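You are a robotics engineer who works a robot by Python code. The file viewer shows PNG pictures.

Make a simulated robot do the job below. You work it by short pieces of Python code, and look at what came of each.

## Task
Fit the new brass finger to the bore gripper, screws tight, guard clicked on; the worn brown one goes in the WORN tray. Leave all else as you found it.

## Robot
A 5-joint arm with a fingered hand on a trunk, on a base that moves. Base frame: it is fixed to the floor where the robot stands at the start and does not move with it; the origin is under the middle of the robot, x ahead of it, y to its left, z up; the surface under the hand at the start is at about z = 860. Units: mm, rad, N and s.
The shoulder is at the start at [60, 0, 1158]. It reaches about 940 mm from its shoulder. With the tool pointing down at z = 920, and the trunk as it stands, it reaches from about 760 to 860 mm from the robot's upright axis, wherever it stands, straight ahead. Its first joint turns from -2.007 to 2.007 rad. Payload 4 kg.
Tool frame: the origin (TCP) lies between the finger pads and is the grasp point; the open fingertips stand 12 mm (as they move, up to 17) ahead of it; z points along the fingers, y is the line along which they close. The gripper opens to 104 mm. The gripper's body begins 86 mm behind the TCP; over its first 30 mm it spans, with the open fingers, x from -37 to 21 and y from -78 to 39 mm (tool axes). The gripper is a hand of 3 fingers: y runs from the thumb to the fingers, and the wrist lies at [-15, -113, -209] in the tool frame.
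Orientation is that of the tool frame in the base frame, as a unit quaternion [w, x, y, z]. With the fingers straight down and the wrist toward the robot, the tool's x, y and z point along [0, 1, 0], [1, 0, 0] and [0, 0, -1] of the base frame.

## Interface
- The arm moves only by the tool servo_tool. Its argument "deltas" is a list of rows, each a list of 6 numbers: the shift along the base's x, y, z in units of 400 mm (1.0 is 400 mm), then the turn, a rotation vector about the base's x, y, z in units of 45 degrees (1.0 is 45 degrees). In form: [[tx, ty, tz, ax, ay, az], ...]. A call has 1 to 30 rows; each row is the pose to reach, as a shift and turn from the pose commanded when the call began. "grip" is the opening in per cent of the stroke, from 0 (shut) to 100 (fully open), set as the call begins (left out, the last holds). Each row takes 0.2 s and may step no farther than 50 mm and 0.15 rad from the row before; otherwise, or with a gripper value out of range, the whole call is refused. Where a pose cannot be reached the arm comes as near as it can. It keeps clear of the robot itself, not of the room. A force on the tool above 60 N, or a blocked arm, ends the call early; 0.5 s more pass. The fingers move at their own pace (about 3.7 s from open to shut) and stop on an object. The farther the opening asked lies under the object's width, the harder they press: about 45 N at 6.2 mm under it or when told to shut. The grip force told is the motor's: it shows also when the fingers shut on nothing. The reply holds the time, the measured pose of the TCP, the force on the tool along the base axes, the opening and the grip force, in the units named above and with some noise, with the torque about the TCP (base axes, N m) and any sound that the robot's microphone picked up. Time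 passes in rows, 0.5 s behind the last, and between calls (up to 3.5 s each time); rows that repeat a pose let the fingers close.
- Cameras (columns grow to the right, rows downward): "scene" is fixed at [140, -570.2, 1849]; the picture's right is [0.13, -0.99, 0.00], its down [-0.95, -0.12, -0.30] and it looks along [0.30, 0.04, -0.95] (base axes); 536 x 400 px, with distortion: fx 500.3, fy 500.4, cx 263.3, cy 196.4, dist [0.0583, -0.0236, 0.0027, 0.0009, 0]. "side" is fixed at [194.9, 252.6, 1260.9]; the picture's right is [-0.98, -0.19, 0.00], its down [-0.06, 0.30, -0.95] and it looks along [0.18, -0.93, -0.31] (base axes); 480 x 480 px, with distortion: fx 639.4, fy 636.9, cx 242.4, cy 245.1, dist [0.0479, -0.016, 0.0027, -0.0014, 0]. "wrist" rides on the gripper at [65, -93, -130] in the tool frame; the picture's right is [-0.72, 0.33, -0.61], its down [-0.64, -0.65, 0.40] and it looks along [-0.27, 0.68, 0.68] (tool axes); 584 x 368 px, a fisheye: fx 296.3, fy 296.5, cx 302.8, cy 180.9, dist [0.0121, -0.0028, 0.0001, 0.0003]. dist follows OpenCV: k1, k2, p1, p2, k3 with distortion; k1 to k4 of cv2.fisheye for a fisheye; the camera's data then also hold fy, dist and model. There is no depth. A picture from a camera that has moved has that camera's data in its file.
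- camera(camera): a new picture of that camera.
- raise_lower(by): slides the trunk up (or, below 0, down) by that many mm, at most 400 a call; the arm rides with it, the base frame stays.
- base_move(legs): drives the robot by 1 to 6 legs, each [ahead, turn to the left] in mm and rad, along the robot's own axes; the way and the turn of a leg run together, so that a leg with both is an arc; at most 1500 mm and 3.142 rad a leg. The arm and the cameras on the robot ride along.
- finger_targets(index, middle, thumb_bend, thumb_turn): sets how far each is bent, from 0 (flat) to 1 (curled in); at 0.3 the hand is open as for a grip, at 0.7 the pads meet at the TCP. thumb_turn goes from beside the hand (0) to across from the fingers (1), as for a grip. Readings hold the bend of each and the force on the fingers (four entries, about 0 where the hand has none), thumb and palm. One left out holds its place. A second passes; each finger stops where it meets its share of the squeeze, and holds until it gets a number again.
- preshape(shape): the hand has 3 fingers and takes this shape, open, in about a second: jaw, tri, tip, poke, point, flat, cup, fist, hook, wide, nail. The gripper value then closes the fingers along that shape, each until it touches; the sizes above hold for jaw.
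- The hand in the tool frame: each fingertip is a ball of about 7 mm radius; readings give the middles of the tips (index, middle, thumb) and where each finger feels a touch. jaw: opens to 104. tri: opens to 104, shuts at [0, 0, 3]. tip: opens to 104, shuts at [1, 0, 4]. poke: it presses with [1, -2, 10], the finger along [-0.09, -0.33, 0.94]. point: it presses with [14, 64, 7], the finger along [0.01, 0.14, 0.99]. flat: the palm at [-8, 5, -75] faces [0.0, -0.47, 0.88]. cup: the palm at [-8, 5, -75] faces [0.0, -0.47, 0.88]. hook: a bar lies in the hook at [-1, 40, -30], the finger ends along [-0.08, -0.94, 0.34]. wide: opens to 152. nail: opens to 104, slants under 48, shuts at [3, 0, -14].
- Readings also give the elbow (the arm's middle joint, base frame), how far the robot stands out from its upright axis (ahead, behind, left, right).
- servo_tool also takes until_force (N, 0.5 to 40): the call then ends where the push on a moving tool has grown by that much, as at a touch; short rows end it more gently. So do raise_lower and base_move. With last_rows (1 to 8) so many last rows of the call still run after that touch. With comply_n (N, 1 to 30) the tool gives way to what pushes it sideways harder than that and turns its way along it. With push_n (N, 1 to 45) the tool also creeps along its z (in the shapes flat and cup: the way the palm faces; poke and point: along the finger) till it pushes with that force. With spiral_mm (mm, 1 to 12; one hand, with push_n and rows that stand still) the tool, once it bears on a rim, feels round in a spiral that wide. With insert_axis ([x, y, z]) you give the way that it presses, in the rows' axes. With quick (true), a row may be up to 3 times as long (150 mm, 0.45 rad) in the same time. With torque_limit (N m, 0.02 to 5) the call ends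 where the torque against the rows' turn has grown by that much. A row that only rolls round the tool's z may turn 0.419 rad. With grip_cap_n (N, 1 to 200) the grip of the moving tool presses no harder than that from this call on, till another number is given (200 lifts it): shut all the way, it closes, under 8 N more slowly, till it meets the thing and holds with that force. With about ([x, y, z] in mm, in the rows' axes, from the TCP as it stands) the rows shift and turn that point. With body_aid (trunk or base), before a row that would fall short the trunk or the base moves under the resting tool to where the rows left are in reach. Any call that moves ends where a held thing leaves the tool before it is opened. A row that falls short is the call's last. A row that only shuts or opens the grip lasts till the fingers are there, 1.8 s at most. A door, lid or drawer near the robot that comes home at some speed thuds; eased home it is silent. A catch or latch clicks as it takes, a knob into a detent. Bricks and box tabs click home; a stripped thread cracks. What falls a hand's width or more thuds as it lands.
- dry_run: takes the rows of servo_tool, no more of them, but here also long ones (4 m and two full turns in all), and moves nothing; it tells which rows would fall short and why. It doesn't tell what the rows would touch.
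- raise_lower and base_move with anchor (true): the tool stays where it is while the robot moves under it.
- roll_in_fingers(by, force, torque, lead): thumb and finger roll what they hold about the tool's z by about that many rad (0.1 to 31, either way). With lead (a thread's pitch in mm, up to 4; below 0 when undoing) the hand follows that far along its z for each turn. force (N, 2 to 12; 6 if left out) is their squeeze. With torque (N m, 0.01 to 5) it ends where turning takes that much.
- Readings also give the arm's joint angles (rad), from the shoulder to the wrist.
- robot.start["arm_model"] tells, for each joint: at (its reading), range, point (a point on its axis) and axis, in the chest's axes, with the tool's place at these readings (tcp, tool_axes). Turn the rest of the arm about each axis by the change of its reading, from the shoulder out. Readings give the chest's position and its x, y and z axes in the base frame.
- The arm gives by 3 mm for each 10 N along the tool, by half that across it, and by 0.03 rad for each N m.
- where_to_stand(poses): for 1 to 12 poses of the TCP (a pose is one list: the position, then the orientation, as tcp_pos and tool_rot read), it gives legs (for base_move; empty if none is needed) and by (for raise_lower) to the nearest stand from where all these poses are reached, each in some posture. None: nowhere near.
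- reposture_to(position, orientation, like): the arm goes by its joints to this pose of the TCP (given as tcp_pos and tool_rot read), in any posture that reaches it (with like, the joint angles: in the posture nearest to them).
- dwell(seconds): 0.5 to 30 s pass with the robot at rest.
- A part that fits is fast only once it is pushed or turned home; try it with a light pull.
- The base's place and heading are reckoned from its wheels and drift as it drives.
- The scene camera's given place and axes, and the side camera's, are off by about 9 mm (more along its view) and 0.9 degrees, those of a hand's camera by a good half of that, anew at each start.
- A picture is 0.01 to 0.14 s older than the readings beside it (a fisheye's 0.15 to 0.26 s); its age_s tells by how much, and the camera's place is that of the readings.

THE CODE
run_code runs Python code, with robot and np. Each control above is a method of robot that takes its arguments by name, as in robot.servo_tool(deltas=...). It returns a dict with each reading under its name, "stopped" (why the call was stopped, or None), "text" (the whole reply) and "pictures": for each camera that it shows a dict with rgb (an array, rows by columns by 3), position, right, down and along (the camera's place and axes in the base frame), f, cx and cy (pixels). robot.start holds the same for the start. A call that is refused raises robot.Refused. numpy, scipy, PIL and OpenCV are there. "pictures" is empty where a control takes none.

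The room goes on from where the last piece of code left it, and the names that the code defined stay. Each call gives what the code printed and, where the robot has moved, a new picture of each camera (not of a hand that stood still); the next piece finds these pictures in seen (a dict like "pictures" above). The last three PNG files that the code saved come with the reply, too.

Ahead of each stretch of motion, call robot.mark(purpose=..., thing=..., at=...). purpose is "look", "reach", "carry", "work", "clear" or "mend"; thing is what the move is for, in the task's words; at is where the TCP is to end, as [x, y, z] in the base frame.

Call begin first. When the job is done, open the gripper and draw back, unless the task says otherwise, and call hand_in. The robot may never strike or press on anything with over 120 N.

Request:
begin()

```text
The code runs in /workdir/runs/start0.
time_s: 0.0
tcp_pos: [291.3, -578.8, 1019.4]
tool_rot: [0.001, 0.984, 0.18, -0.003]
wrist_force: [0.3, 0.9, -0.3]
torque: [0.0, 0.0, 0.01]
width: 103.7
grip_force: 0.1
shape: jaw
bend: [0.3, 0.3, 0.3, 0.97]
finger forces: [0.0, 0.0, 0.0, 0.1, 0.0, 0.0]
fingertips: [[6.1, 57.6, 3.2], [-10.9, 59.0, 3.4], [0.0, -59.1, 1.9]]
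joint angles: [1.215, 0.562, 0.0, 1.696, 0.0, 0.236, -0.012]
elbow: [136.1, -198.5, 1424.3]
trunk travel left (down, up): [-671.0, 319.0]
robot x, y, heading: [0.7, -3.4, -0.001]
stands out: [331.0, 286.0, 326.0, 657.0]
chest position: [0.7, -1.6, 1157.6]
chest axes: [[1.0, 0.0, 0.0], [0.0, 1.0, 0.0001], [0.0, -0.0001, 1.0]]
at 0 s; pictures: scene, wrist, side
```

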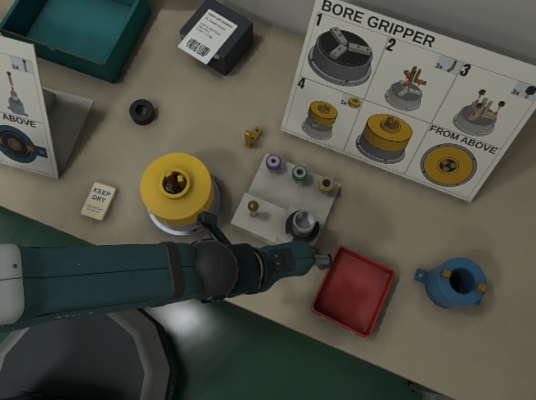

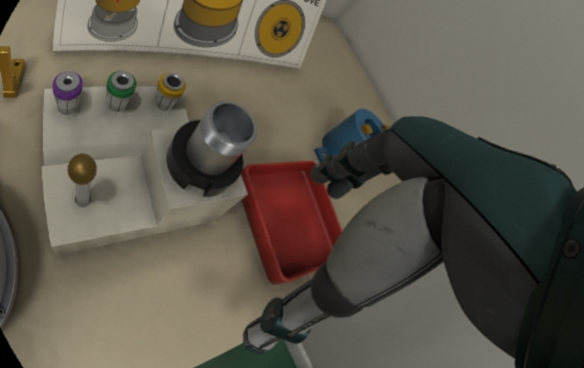

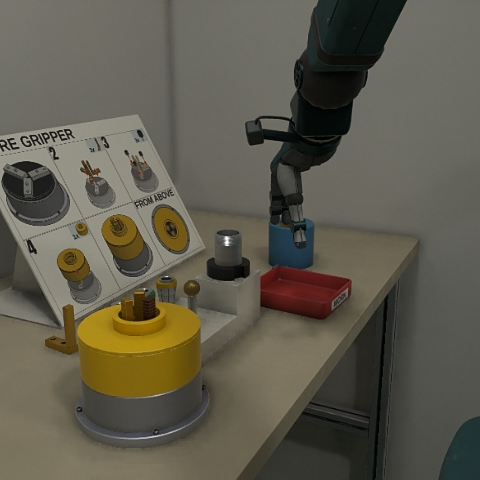

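```python
from PIL import Image
import cv2, json
print({k:v for k,v in robot.start.items() if k not in('pictures',)})
P=robot.start['pictures']
for k,v in P.items():
    print(k,{a:b for a,b in v.items() if a!='rgb'})
def crop(p,box,s,name):
    im=Image.fromarray(np.asarray(p['rgb'] if isinstance(p,dict) else p).astype(np.uint8)).crop(box)
    im=im.resize((int(im.width*s),int(im.height*s)),Image.BICUBIC); im.save(name)
crop(P['scene'],(270,0,536,210),5,'a.png')
crop(P['scene'],(120,100,420,350),4,'b.png')
crop(P['side'],(0,100,360,460),3,'c.png')
```

```text
{'stopped': None, 'text': 'time_s: 0.0\ntcp_pos: [291.3, -578.8, 1019.4]\ntool_rot: [0.001, 0.984, 0.18, -0.003]\nwrist_force: [0.3, 0.9, -0.3]\ntorque: [0.0, 0.0, 0.01]\nwidth: 103.7\ngrip_force: 0.1\nshape: jaw\nbend: [0.3, 0.3, 0.3, 0.97]\nfinger forces: [0.0, 0.0, 0.0, 0.1, 0.0, 0.0]\nfingertips: [[6.1, 57.6, 3.2], [-10.9, 59.0, 3.4], [0.0, -59.1, 1.9]]\njoint angles: [1.215, 0.562, 0.0, 1.696, 0.0, 0.236, -0.012]\nelbow: [136.1, -198.5, 1424.3]\ntrunk travel left (down, up): [-671.0, 319.0]\nrobot x, y, heading: [0.7, -3.4, -0.001]\nstands out: [331.0, 286.0, 326.0, 657.0]\nchest position: [0.7, -1.6, 1157.6]\nchest axes: [[1.0, 0.0, 0.0], [0.0, 1.0, 0.0001], [0.0, -0.0001, 1.0]]', 'time_s': 0.0, 'tcp_pos': [291.3, -578.8, 1019.4], 'tool_rot': [0.001, 0.984, 0.18, -0.003], 'wrist_force': [0.3, 0.9, -0.3], 'torque': [0.0, 0.0, 0.01], 'width': 103.7, 'grip_force': 0.1, 'shape': 'jaw', 'bend': [0.3, 0.3, 0.3, 0.97], 'finger forces': [0.0, 0.0, 0.0, 0.1, 0.0, 0.0], 'fingertips': [[6.1, 57.6, 3.2], [-10.9, 59.0, 3.4], [0.0, -59.1, 1.9]], 'joint angles': [1.215, 0.562, 0.0, 1.696, 0.0, 0.236, -0.012], 'elbow': [136.1, -198.5, 1424.3], 'trunk travel left (down, up)': [-671.0, 319.0], 'robot x, y, heading': [0.7, -3.4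, -0.001], 'stands out': [331.0, 286.0, 326.0, 657.0], 'chest position': [0.7, -1.6, 1157.6], 'chest axes': [[1.0, 0.0, 0.0], [0.0, 1.0, 0.0001], [0.0, -0.0001, 1.0]], 'arm_model': {'at': [1.21492, 0.56252, 0.0, 1.69733, 0.0, 0.23614, -0.01222], 'range': [[-1.95477, 1.95477], [-0.31416, 2.70526], [0.0, 0.0], [0.03491, 2.56563], [0.0, 0.0], [-2.00713, 2.00713], [-3.00197, 3.00197]], 'point': [[60.0, 0.1, -99.9], [60.0, 0.1, 0.1], [78.9, -50.8, 86.2], [134.1, -199.2, 267.2], [172.9, -303.5, 224.0], [237.7, -478.0, 70.7], [252.4, -517.5, 14.8]], 'axis': [[0.0, -0.0001, -1.0], [0.9374, 0.3484, 0.0], [0.0, 0.0, 0.0], [0.9374, 0.3484, 0.0], [0.0, 0.0, 0.0], [0.9374, 0.3484, 0.0], [0.2096, -0.5641, -0.7986]], 'slides': [False, False, False, False, False, False, False], 'tcp': [290.9, -579.2, -138.7], 'tool_axes': [[0.9339, 0.3575, -0.0074], [0.3575, -0.9339, 0.0], [-0.0069, -0.0026, -1.0]]}}
scene {'position': array([ 140. , -570.2, 1849. ]), 'right': array([ 0.1257, -0.9921,  0.    ]), 'down': array([-0.9463, -0.1199, -0.3002]), 'along': array([ 0.2978,  0.0377, -0.9539]), 'f': 500.3, 'cx': 263.3, 'cy': 196.4, 'fy': 500.4, 'dist': array([ 0.0583, -0.0236,  0.0027,  0.0009,  0.    ]), 'model': 'radial', 'age_s': 0.1}
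wrist {'position': array([ 319.6, -470.7, 1147.6]), 'right': array([-0.5517, -0.5599,  0.6182]), 'down': array([-0.834,  0.38 , -0.4  ]), 'along': array([-0.0109, -0.7362, -0.6767]), 'f': 296.3, 'cx': 302.8, 'cy': 180.9, 'fy': 296.5, 'dist': array([ 0.0121, -0.0028,  0.0001,  0.0003]), 'model': 'fisheye', 'age_s': 0.22}
side {'position': array([ 194.9,  252.6, 1260.9]), 'right': array([-0.9815, -0.1916,  0.    ]), 'down': array([-0.059 ,  0.3023, -0.9514]), 'along': array([ 0.1823, -0.9338, -0.308 ]), 'f': 639.4, 'cx': 242.4, 'cy': 245.1, 'fy': 636.9, 'dist': array([ 0.0479, -0.016 ,  0.0027, -0.0014,  0.    ]), 'model': 'radial', 'age_s': 0.102}
at 0 s; pictures: a.png, b.png, c.png
```

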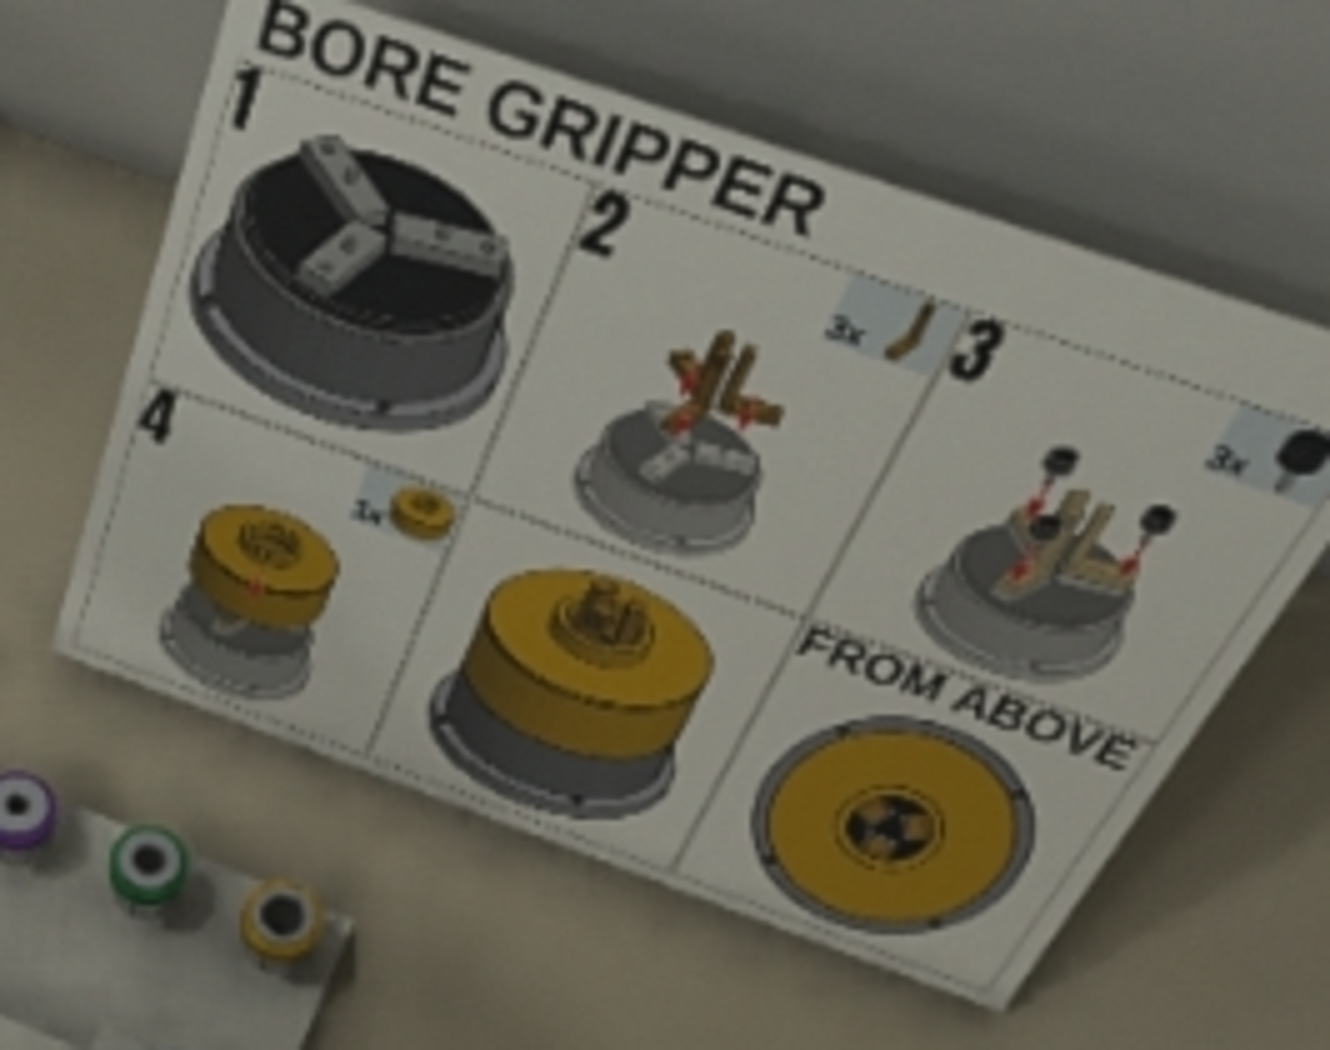

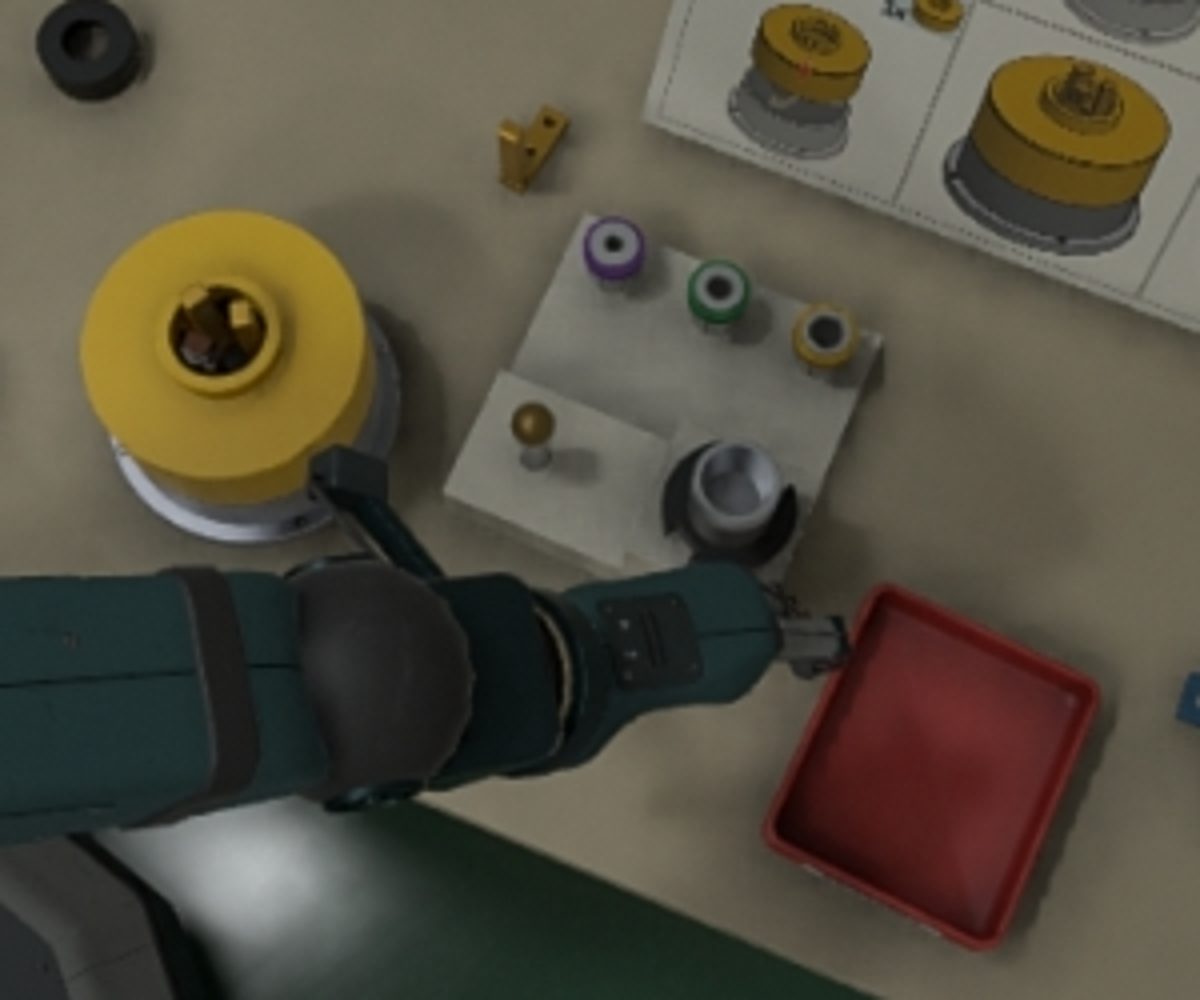

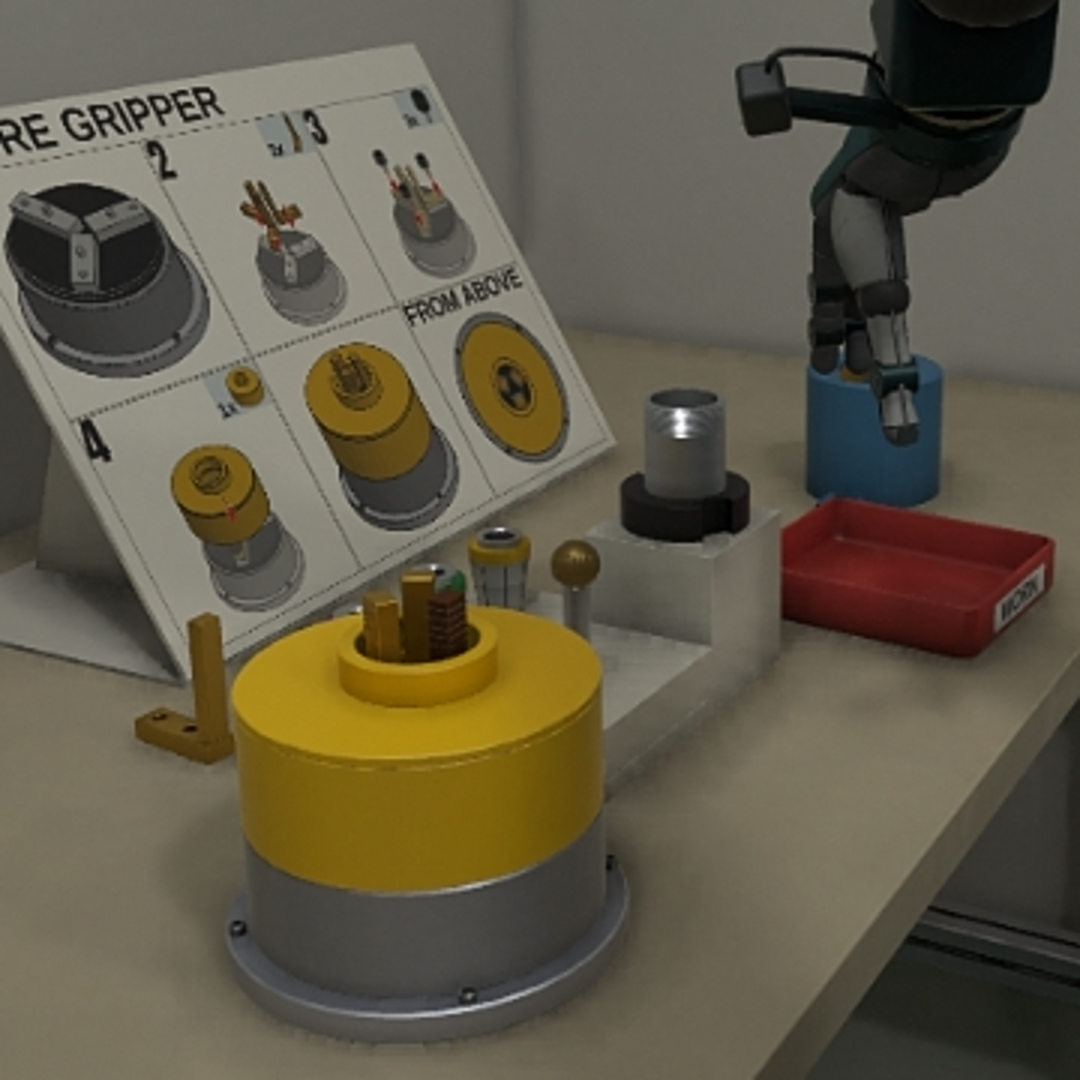

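```python
from scipy.spatial.transform import Rotation as Rot
from scipy.optimize import least_squares
np.set_printoptions(precision=2,suppress=True,linewidth=160)
def K(p): return np.array([[p['f'],0,p['cx']],[0,p['fy'],p['cy']],[0,0,1.]])
def Rc(p): return np.array([p['right'],p['down'],p['along']],float)
def ray(p,uv):
    uv=np.array(uv,float).reshape(-1,1,2)
    if p['model']=='fisheye': n=cv2.fisheye.undistortPoints(uv,K(p),np.array(p['dist'],float))
    else: n=cv2.undistortPoints(uv,K(p),np.array(p['dist'],float))
    n=n.reshape(-1,2); d=np.c_[n,np.ones(len(n))]@Rc(p)
    d/=np.linalg.norm(d,axis=1)[:,None]
    return d[0] if len(d)==1 else d
def proj(p,X):
    X=np.array(X,float).reshape(-1,3); c=(X-p['position'])@Rc(p).T
    if p['model']=='fisheye':
        r=np.hypot(c[:,0],c[:,1]); th=np.arctan2(r,c[:,2]); k=p['dist']
        td=th*(1+k[0]*th**2+k[1]*th**4+k[2]*th**6+k[3]*th**8)
        uv=np.c_[p['f']*td*c[:,0]/r+p['cx'],p['fy']*td*c[:,1]/r+p['cy']]
    else:
        uv=cv2.projectPoints(c,np.zeros(3),np.zeros(3),K(p),np.array(p['dist'],float))[0].reshape(-1,2)
    return uv[0] if len(uv)==1 else uv
def onz(p,uv,z):
    d=ray(p,uv); o=np.array(p['position'])
    return o+d*((z-o[2])/d[...,2])[...,None]
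def tri(*obs):
    A=np.zeros((3,3));b=np.zeros(3);L=[]
    for p,uv in obs:
        d=ray(p,uv);M=np.eye(3)-np.outer(d,d);A+=M;b+=M@p['position'];L.append((M,p['position']))
    X=np.linalg.solve(A,b)
    return X,[round(float(np.linalg.norm(M@(X-o))),1) for M,o in L]
def avg(cam,n=6):
    ps=[robot.camera(camera=cam)['pictures'][cam] for i in range(n)]
    p=dict(ps[-1]); p['rgb']=np.mean([q['rgb'] for q in ps],0)
    for k in('position','right','down','along'): p[k]=np.mean([q[k] for q in ps],0)
    return p
from PIL import ImageDraw
def crop(p,box,s,name,gain=1.0,pts=None,grid=None,gamma=1.0,lines=None):
    a=np.asarray(p['rgb'] if isinstance(p,dict) else p).astype(np.float32)
    a=a[box[1]:box[3],box[0]:box[2]]
    a=cv2.resize(a,None,fx=s,fy=s,interpolation=cv2.INTER_CUBIC)
    a=np.clip(255*(np.clip(a*gain,0,255)/255)**gamma,0,255).astype(np.uint8)
    im=Image.fromarray(a); d=ImageDraw.Draw(im)
    T=lambda u,v:((u-box[0]+.5)*s,(v-box[1]+.5)*s)
    if grid:
        for u in range((box[0]//grid+1)*grid,box[2],grid):
            x,_=T(u,0); d.line([x,0,x,8],fill=(0,255,255)); d.text((x+2,8),str(u),fill=(0,255,255))
            for v in range((box[1]//grid+1)*grid,box[3],grid):
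                x,y=T(u,v); d.point([(x,y),(x+1,y),(x-1,y),(x,y+1),(x,y-1)],fill=(0,255,255))
        for v in range((box[1]//grid+1)*grid,box[3],grid):
            _,y=T(0,v); d.line([0,y,8,y],fill=(0,255,255)); d.text((10,y-5),str(v),fill=(0,255,255))
    if pts is not None:
        for u,v in np.array(pts).reshape(-1,2):
            x,y=T(u,v); d.ellipse([x-1.5,y-1.5,x+1.5,y+1.5],fill=(255,0,0))
    if lines is not None:
        for L in lines:
            d.line([T(u,v) for u,v in L],fill=(255,0,0))
    im.save(name); return im
r=robot.camera(camera='scene'); print(r['text'])
S0=avg('scene',8);D0=avg('side',8);W0=avg('wrist',8)
crop(S0,(130,110,280,250),8,'a.png',1.4,grid=10)
crop(D0,(30,270,230,460),6,'b.png',1.5,grid=10)
crop(W0,(0,0,584,368),2.2,'c.png',1.3,grid=50)
print(robot.camera(camera='scene')['text'])
```

```text
taken
taken
at 0 s; pictures: a.png, b.png, c.png
```

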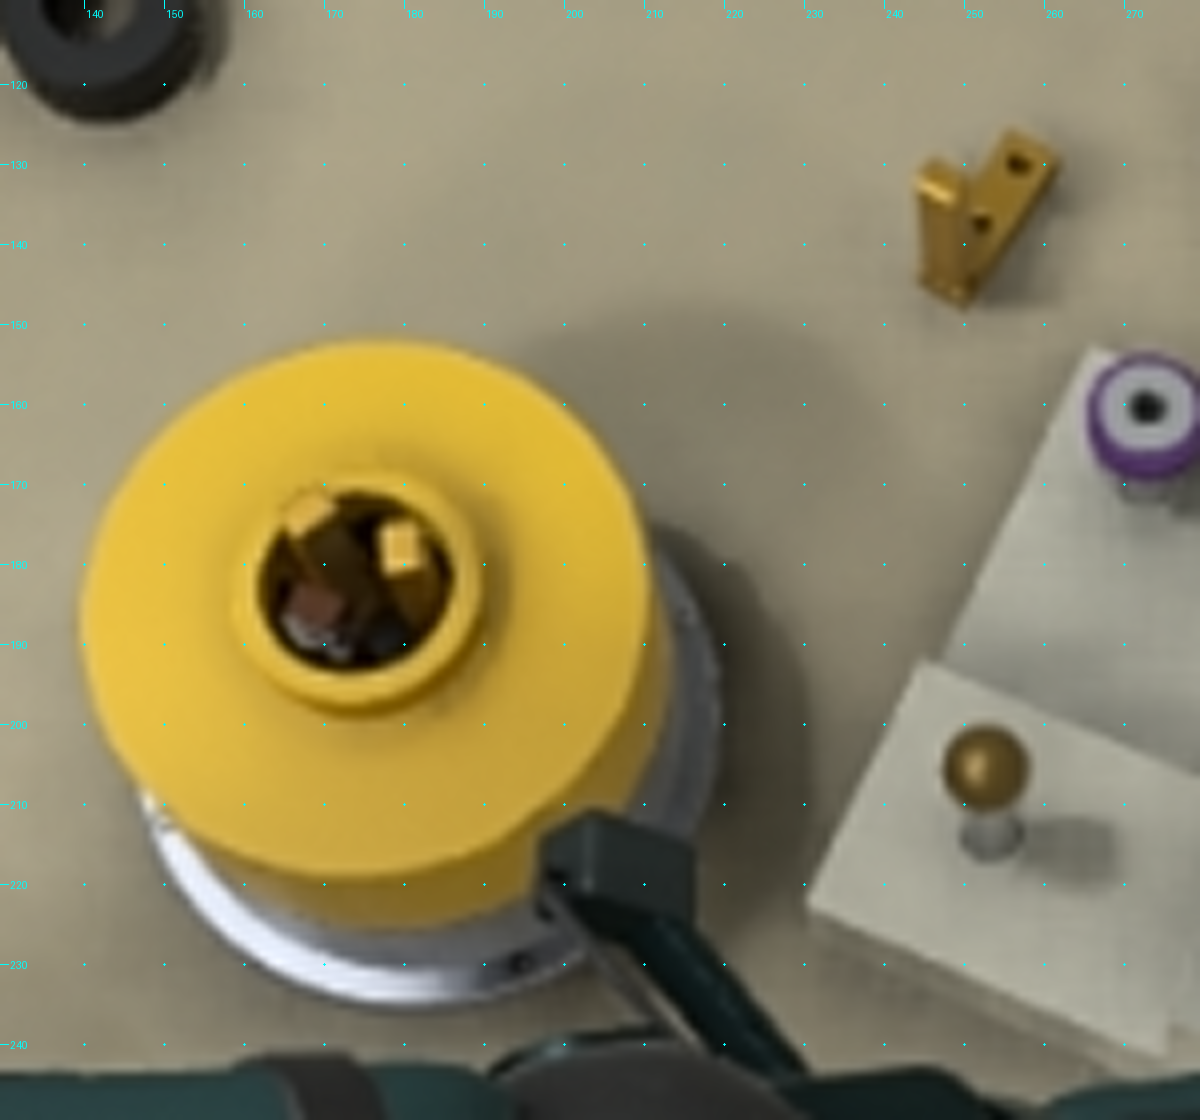

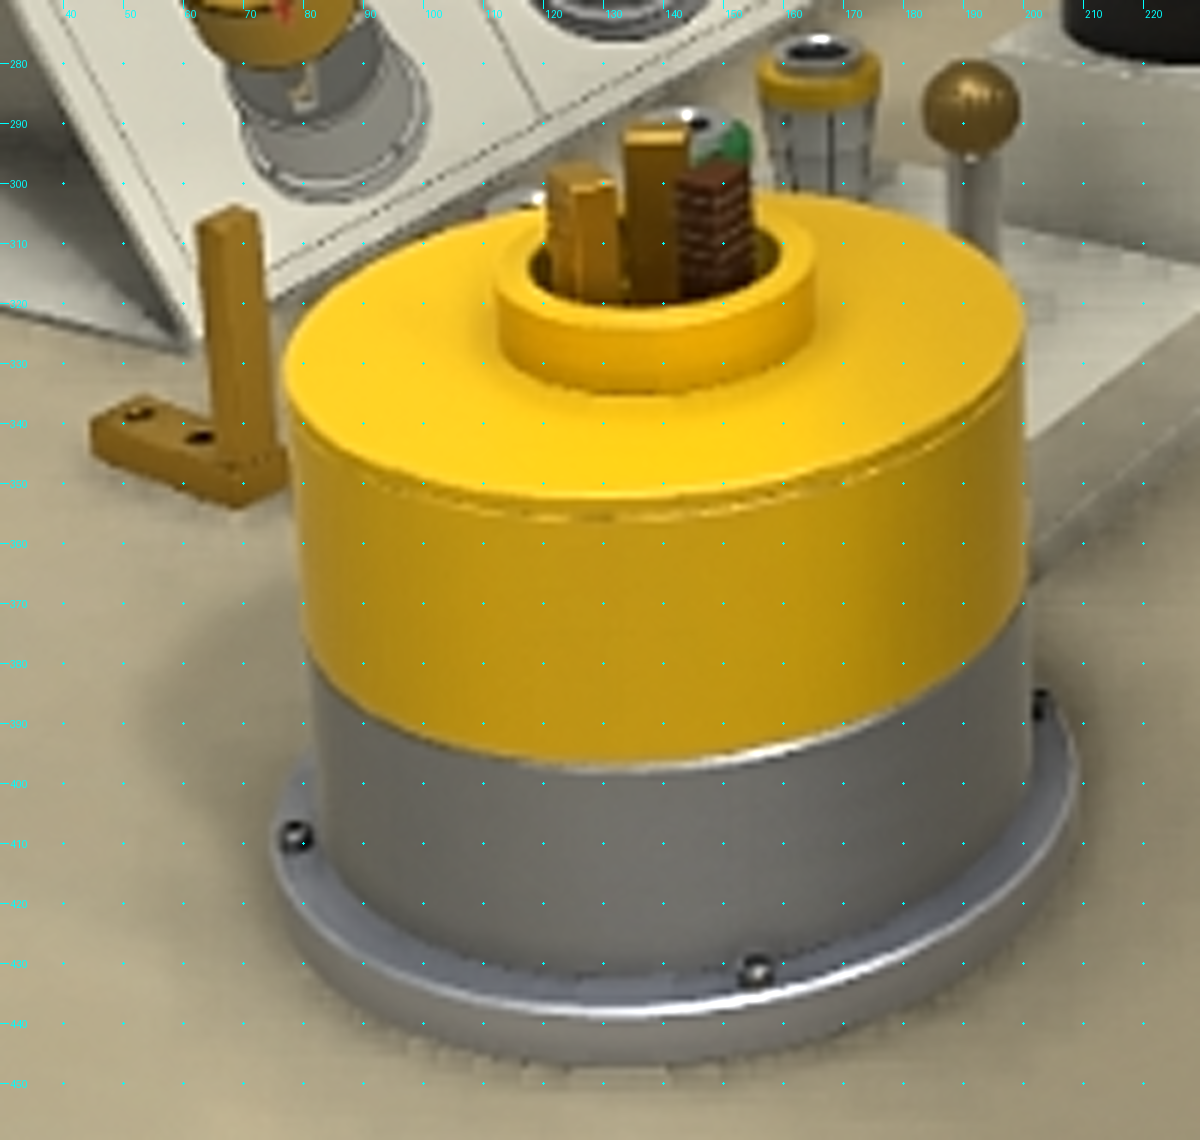

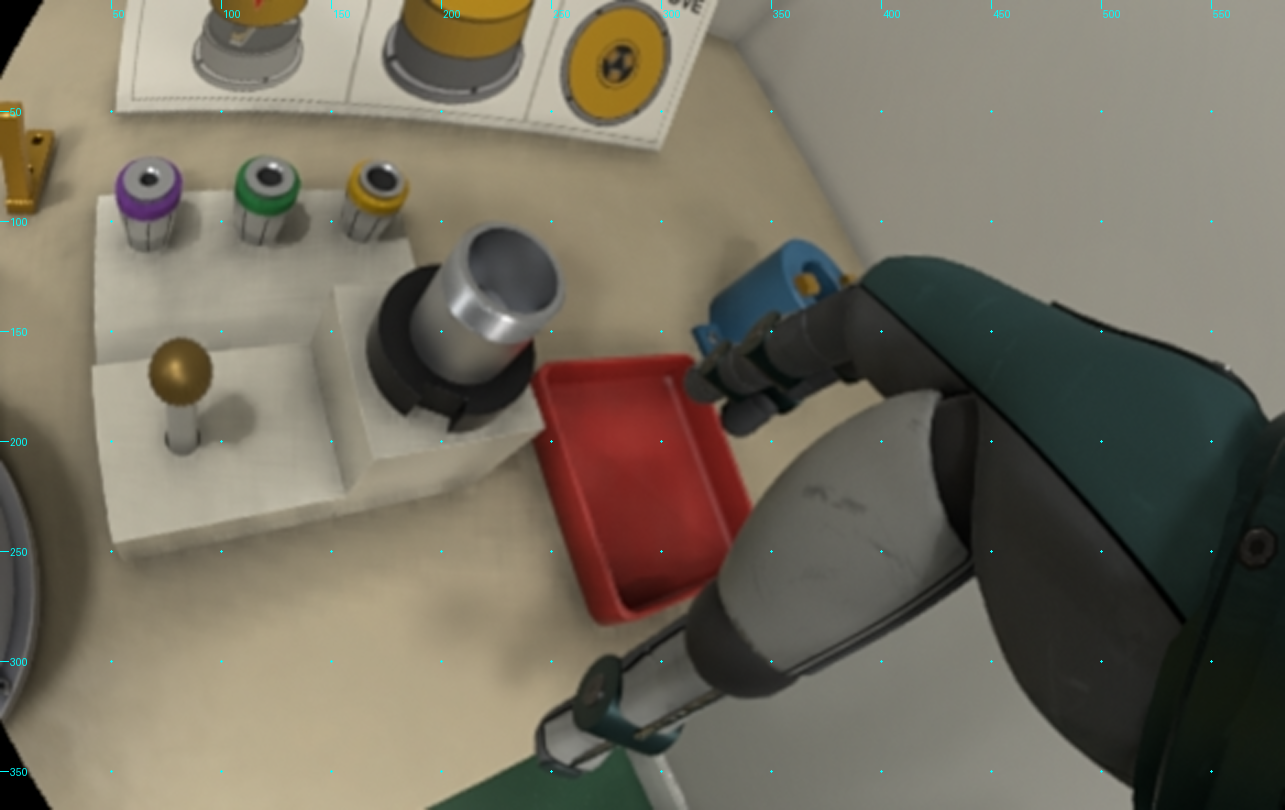

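```python
def cs(x,y): return (130+x/8-.5,110+y/8-.5)
def cd(x,y): return (30+x/6-.5,270+y/6-.5)
def cw(x,y): return (x/2.2-.5,y/2.2-.5)
print('ball',tri((S0,cs(986,768)),(D0,cd(971,107))),tri((S0,cs(986,768)),(D0,cd(971,107)),(W0,cw(181,371))))
print('collar top',tri((S0,cs(357,583)),(D0,cd(656,266))))
print('guard top',tri((S0,cs(366,608)),(D0,cd(654,338))))
print('new top',tri((S0,cs(938,181)),(D0,cd(230,216))))
print('new hole1',tri((S0,cs(1018,163)),(D0,cd(139,413))),tri((S0,cs(1018,163)),(D0,cd(139,413)),(W0,cw(37,140))))
print('new hole2',tri((S0,cs(982,223)),(D0,cd(201,437))))
print('worn top',tri((S0,cs(317,603)),(D0,cd(714,176))))
print('f1 top',tri((S0,cs(400,545)),(D0,cd(657,130))))
print('f2 top',tri((S0,cs(311,512)),(D0,cd(580,174))))
for uv in [(80,610),(652,600),(370,340),(360,877)]: print(onz(S0,cs(*uv),965))
for uv in [(232,590),(483,585),(357,470),(357,705)]: print(onz(S0,cs(*uv),977))
for uv in [(341.5,246),(395,272),(367,337),(311,308)]: print('tray',onz(S0,uv,890))
for uv in [(0,207),(222,300),(440,390)]: print('edge',onz(S0,uv,860))
for uv in [(280,130),(471,202),(142,112),(98,201),(58,177),(94,100)]: print('obj',uv,onz(S0,uv,860))
crop(S0,(0,0,536,400),2.5,'a.png',1.4,grid=50)
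crop(D0,(0,0,480,480),2.5,'b.png',1.4,grid=50)
crop(D0,(0,120,210,310),6,'c.png',1.5)
```

```text
ball (array([ 408.67, -515.87,  942.32]), [5.8, 5.8]) (array([ 408.89, -513.8 ,  942.82]), [6.8, 5.2, 2.6])
collar top (array([ 427.06, -365.86,  968.  ]), [5.5, 5.5])
guard top (array([ 426.95, -365.44,  953.31]), [6.6, 6.6])
new top (array([ 569.43, -480.84,  917.28]), [6.4, 6.4])
new hole1 (array([ 604.22, -496.11,  858.36]), [6.4, 6.4]) (array([ 604.17, -494.58,  860.04]), [7.6, 5.4, 2.4])
new hole2 (array([ 585.57, -488.82,  857.59]), [6.3, 6.3])
worn top (array([ 414.25, -362.59,  988.46]), [5.1, 5.1])
f1 top (array([ 430.45, -378.83,  989.58]), [5.5, 5.5])
f2 top (array([ 436.58, -356.92,  989.02]), [6.1, 6.1])
[ 407.79 -304.2   965.  ]
[ 426.83 -435.52  965.  ]
[ 482.99 -358.81  965.  ]
[ 352.64 -380.08  965.  ]
[ 413.26 -341.32  977.  ]
[ 421.67 -398.22  977.  ]
[ 445.87 -364.47  977.  ]
[ 389.55 -374.71  977.  ]
tray [ 358.35 -695.74  890.  ]
tray [ 321.3  -800.32  890.  ]
tray [ 195.72 -754.58  890.  ]
tray [ 233.79 -648.19  890.  ]
edge [359.83  -2.7  860.  ]
edge [ 229.97 -478.07  860.  ]
edge [ 123.26 -896.49  860.  ]
obj (280, 130) [ 602.6  -547.99  860.  ]
obj (471, 202) [ 490.71 -953.81  860.  ]
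obj (142, 112) [ 607.13 -244.34  860.  ]
obj (98, 201) [ 396.52 -195.16  860.  ]
obj (58, 177) [ 437.5  -101.71  860.  ]
obj (94, 100) [ 622.2  -135.06  860.  ]
at 0 s; pictures: a.png, b.png, c.png
```

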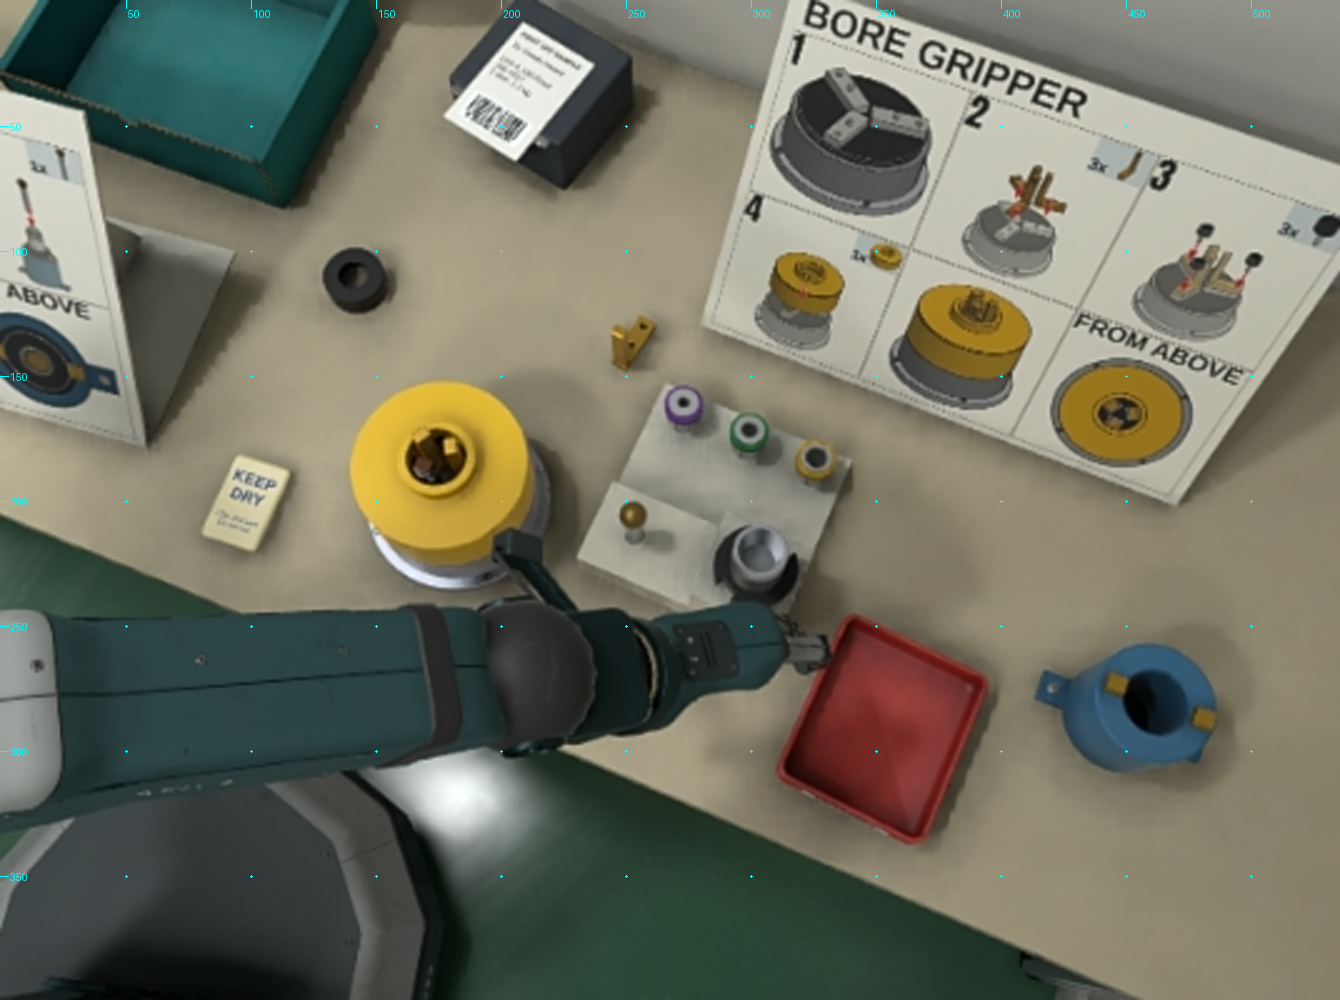

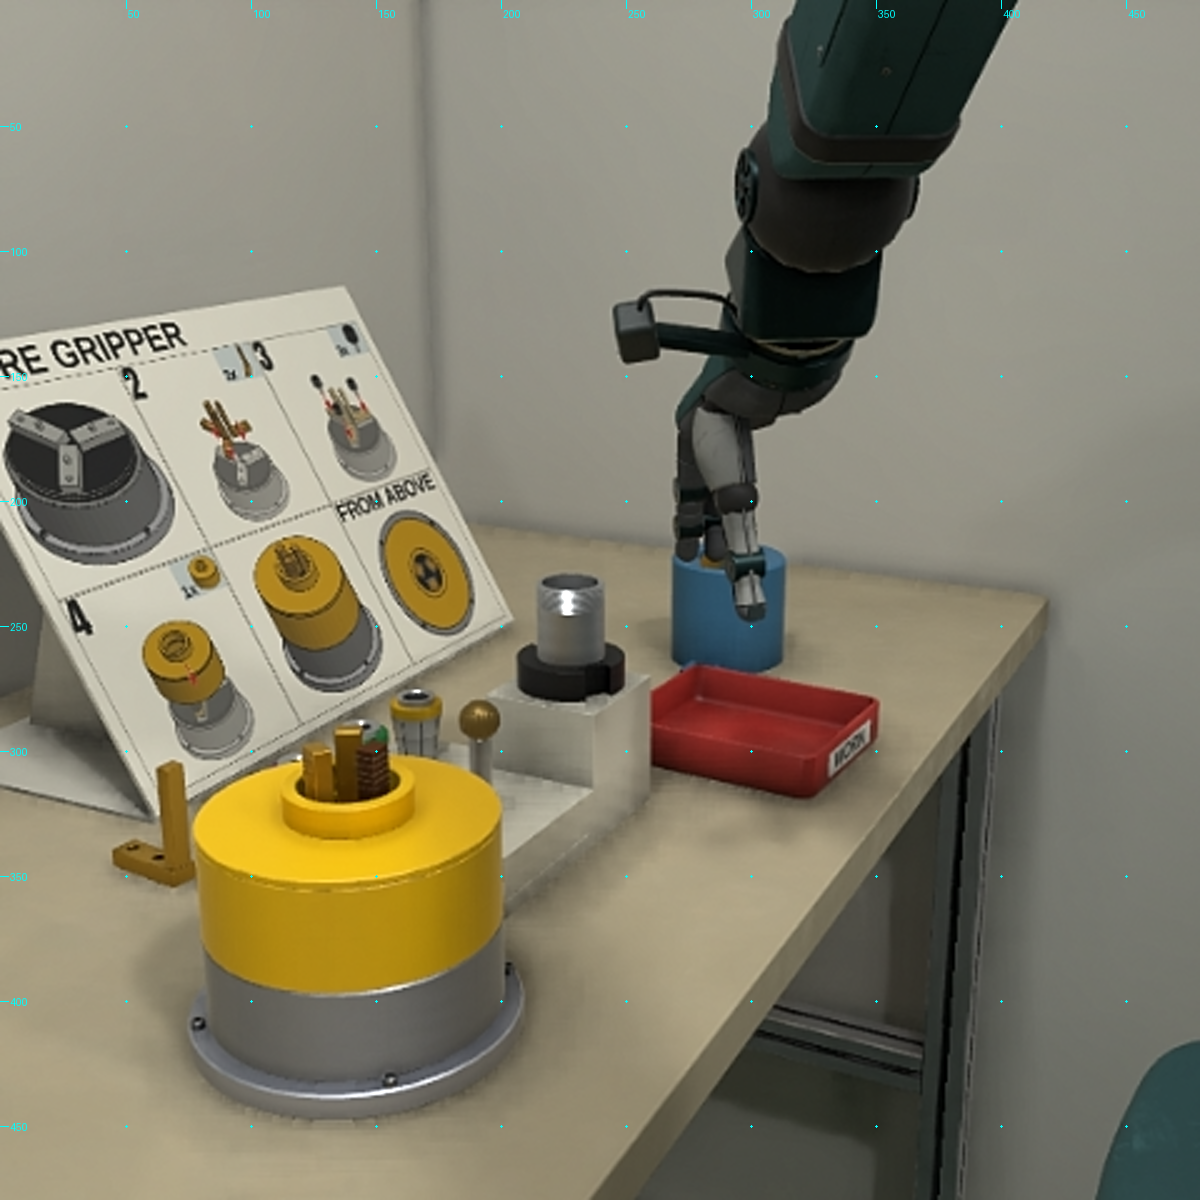

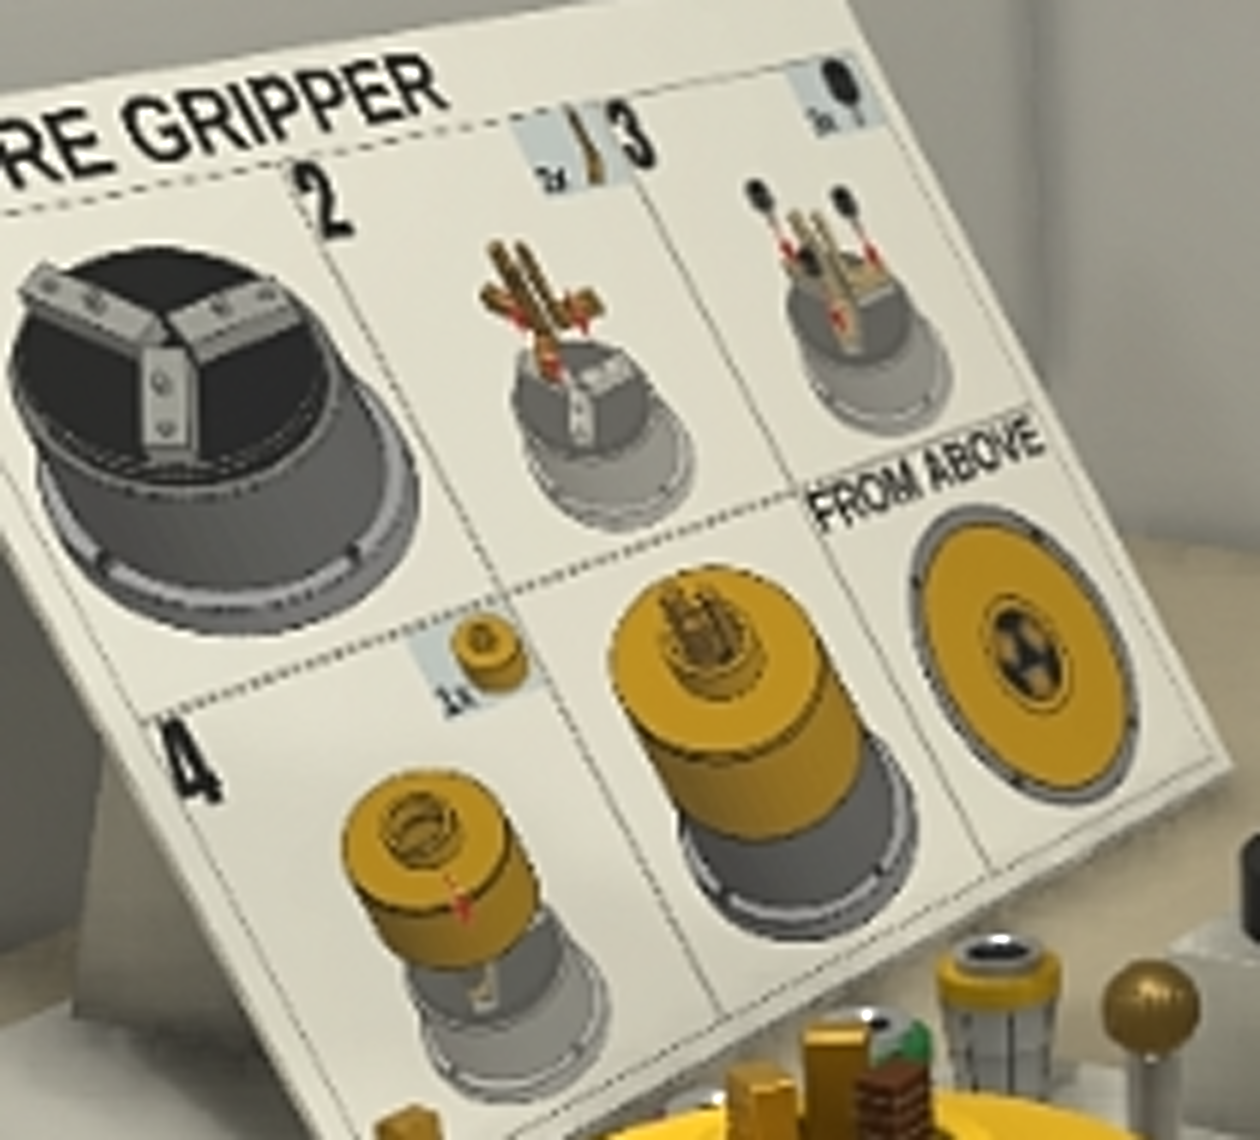

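```python
AM=robot.start['arm_model']; JI=[0,1,3,5,6]
q_at=np.array(AM['at'])[JI]; q_pt=np.array(AM['point'])[JI]; q_ax=np.array(AM['axis'])[JI]; q_ax/=np.linalg.norm(q_ax,axis=1)[:,None]
q_rg=np.array(AM['range'])[JI]
R_at=Rot.from_matrix(np.array(AM['tool_axes']).T).as_matrix(); p_at=np.array(AM['tcp'])
def quatR(q): return Rot.from_quat([q[1],q[2],q[3],q[0]]).as_matrix()
def Rquat(R):
    q=Rot.from_matrix(R).as_quat(); return [q[3],q[0],q[1],q[2]]
def chest(r): return np.array(r['chest position'],float),Rot.from_matrix(np.array(r['chest axes']).T).as_matrix()
def fk(q,ch):
    p=p_at.copy();R=R_at.copy()
    for i in range(4,-1,-1):
        M=Rot.from_rotvec(q_ax[i]*(q[i]-q_at[i])).as_matrix(); p=q_pt[i]+M@(p-q_pt[i]);R=M@R
    return ch[0]+ch[1]@p,ch[1]@R
def ik(p,ch,q0,v=(0,0,1),w=(0,0,-1),off=(0,0,0)):
    # tool-frame vector v shall point along base vector w, tool-frame point off at p
    v=np.array(v,float);w=np.array(w,float);off=np.array(off,float)
    def f(q):
        P_,R_=fk(q,ch); return np.r_[P_+R_@off-p,300*(R_@v-w)]
    s=least_squares(f,np.clip(q0,q_rg[:,0]+1e-4,q_rg[:,1]-1e-4),bounds=(q_rg[:,0],q_rg[:,1]))
    return s.x,np.linalg.norm(s.fun)
def qof(r): return np.array(r['joint angles'])[JI]
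last=robot.start
print(fk(qof(last),chest(last)),quatR(last['tool_rot']))
print('roll axis in tool',R_at.T@q_ax[4],'pt',R_at.T@(q_pt[4]-p_at),R_at.T@(q_pt[3]-p_at))
cmd_p=np.array(last['tcp_pos']);cmd_R=quatR(last['tool_rot'])
def row(p,R): return list(np.r_[(np.array(p)-cmd_p)/400,Rot.from_matrix(R@cmd_R.T).as_rotvec()/(np.pi/4)])
rows=[]
for p in [(380,-440,1060),(427,-366,1040),(427,-366,965),(427,-366,1075),(615,-365,1075),(615,-365,920)]:
    q,e=ik(np.array(p),chest(last),qof(last)); print(p,q,round(e,3)); rows.append(row(*fk(q,chest(last))))
print(robot.dry_run(deltas=rows)['text'])
tips=cmd_p+np.array(last['fingertips'])@cmd_R.T
crop(D0,(230,100,340,260),7,'a.png',2,pts=proj(D0,np.r_[tips,[W0['position']]]),grid=10)
crop(W0,(230,130,380,368),5,'b.png',2,pts=proj(W0,tips),grid=10)
crop(S0,(290,230,350,290),12,'c.png',2,pts=proj(S0,tips),grid=10)
```

```text
(array([ 291.78, -581.4 , 1019.73]), array([[ 0.93,  0.36, -0.01],
       [ 0.36, -0.93, -0.  ],
       [-0.01,  0.  , -1.  ]])) [[ 0.94  0.35 -0.01]
 [ 0.35 -0.94 -0.  ]
 [-0.01  0.   -1.  ]]
roll axis in tool [-0.   0.6  0.8] pt [ -15.03  -71.39 -153.39] [ -15.05 -113.54 -209.29]
(380, -440, 1060) [ 0.97  0.3   1.98  0.22 -0.  ] 0.0
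(427, -366, 1040) [ 0.81  0.27  2.09  0.14 -0.  ] 0.0
(427, -366, 965) [ 0.81  0.43  2.12 -0.06 -0.  ] 0.0
(427, -366, 1075) [ 0.81  0.21  2.06  0.23 -0.  ] 0.0
(615, -365, 1075) [ 0.6   0.59  1.48  0.43 -0.  ] 0.0
(615, -365, 920) [ 0.6   0.83  1.54  0.12 -0.  ] 0.0
every row is in reach
fingertips at the last pose, as now bent (base frame): [[666.0, -393.0, 917.0], [657.0, -408.0, 916.0], [566.0, -332.0, 918.0]]
at 0 s; pictures: scene, wrist, side, a.png, b.png, c.png
```

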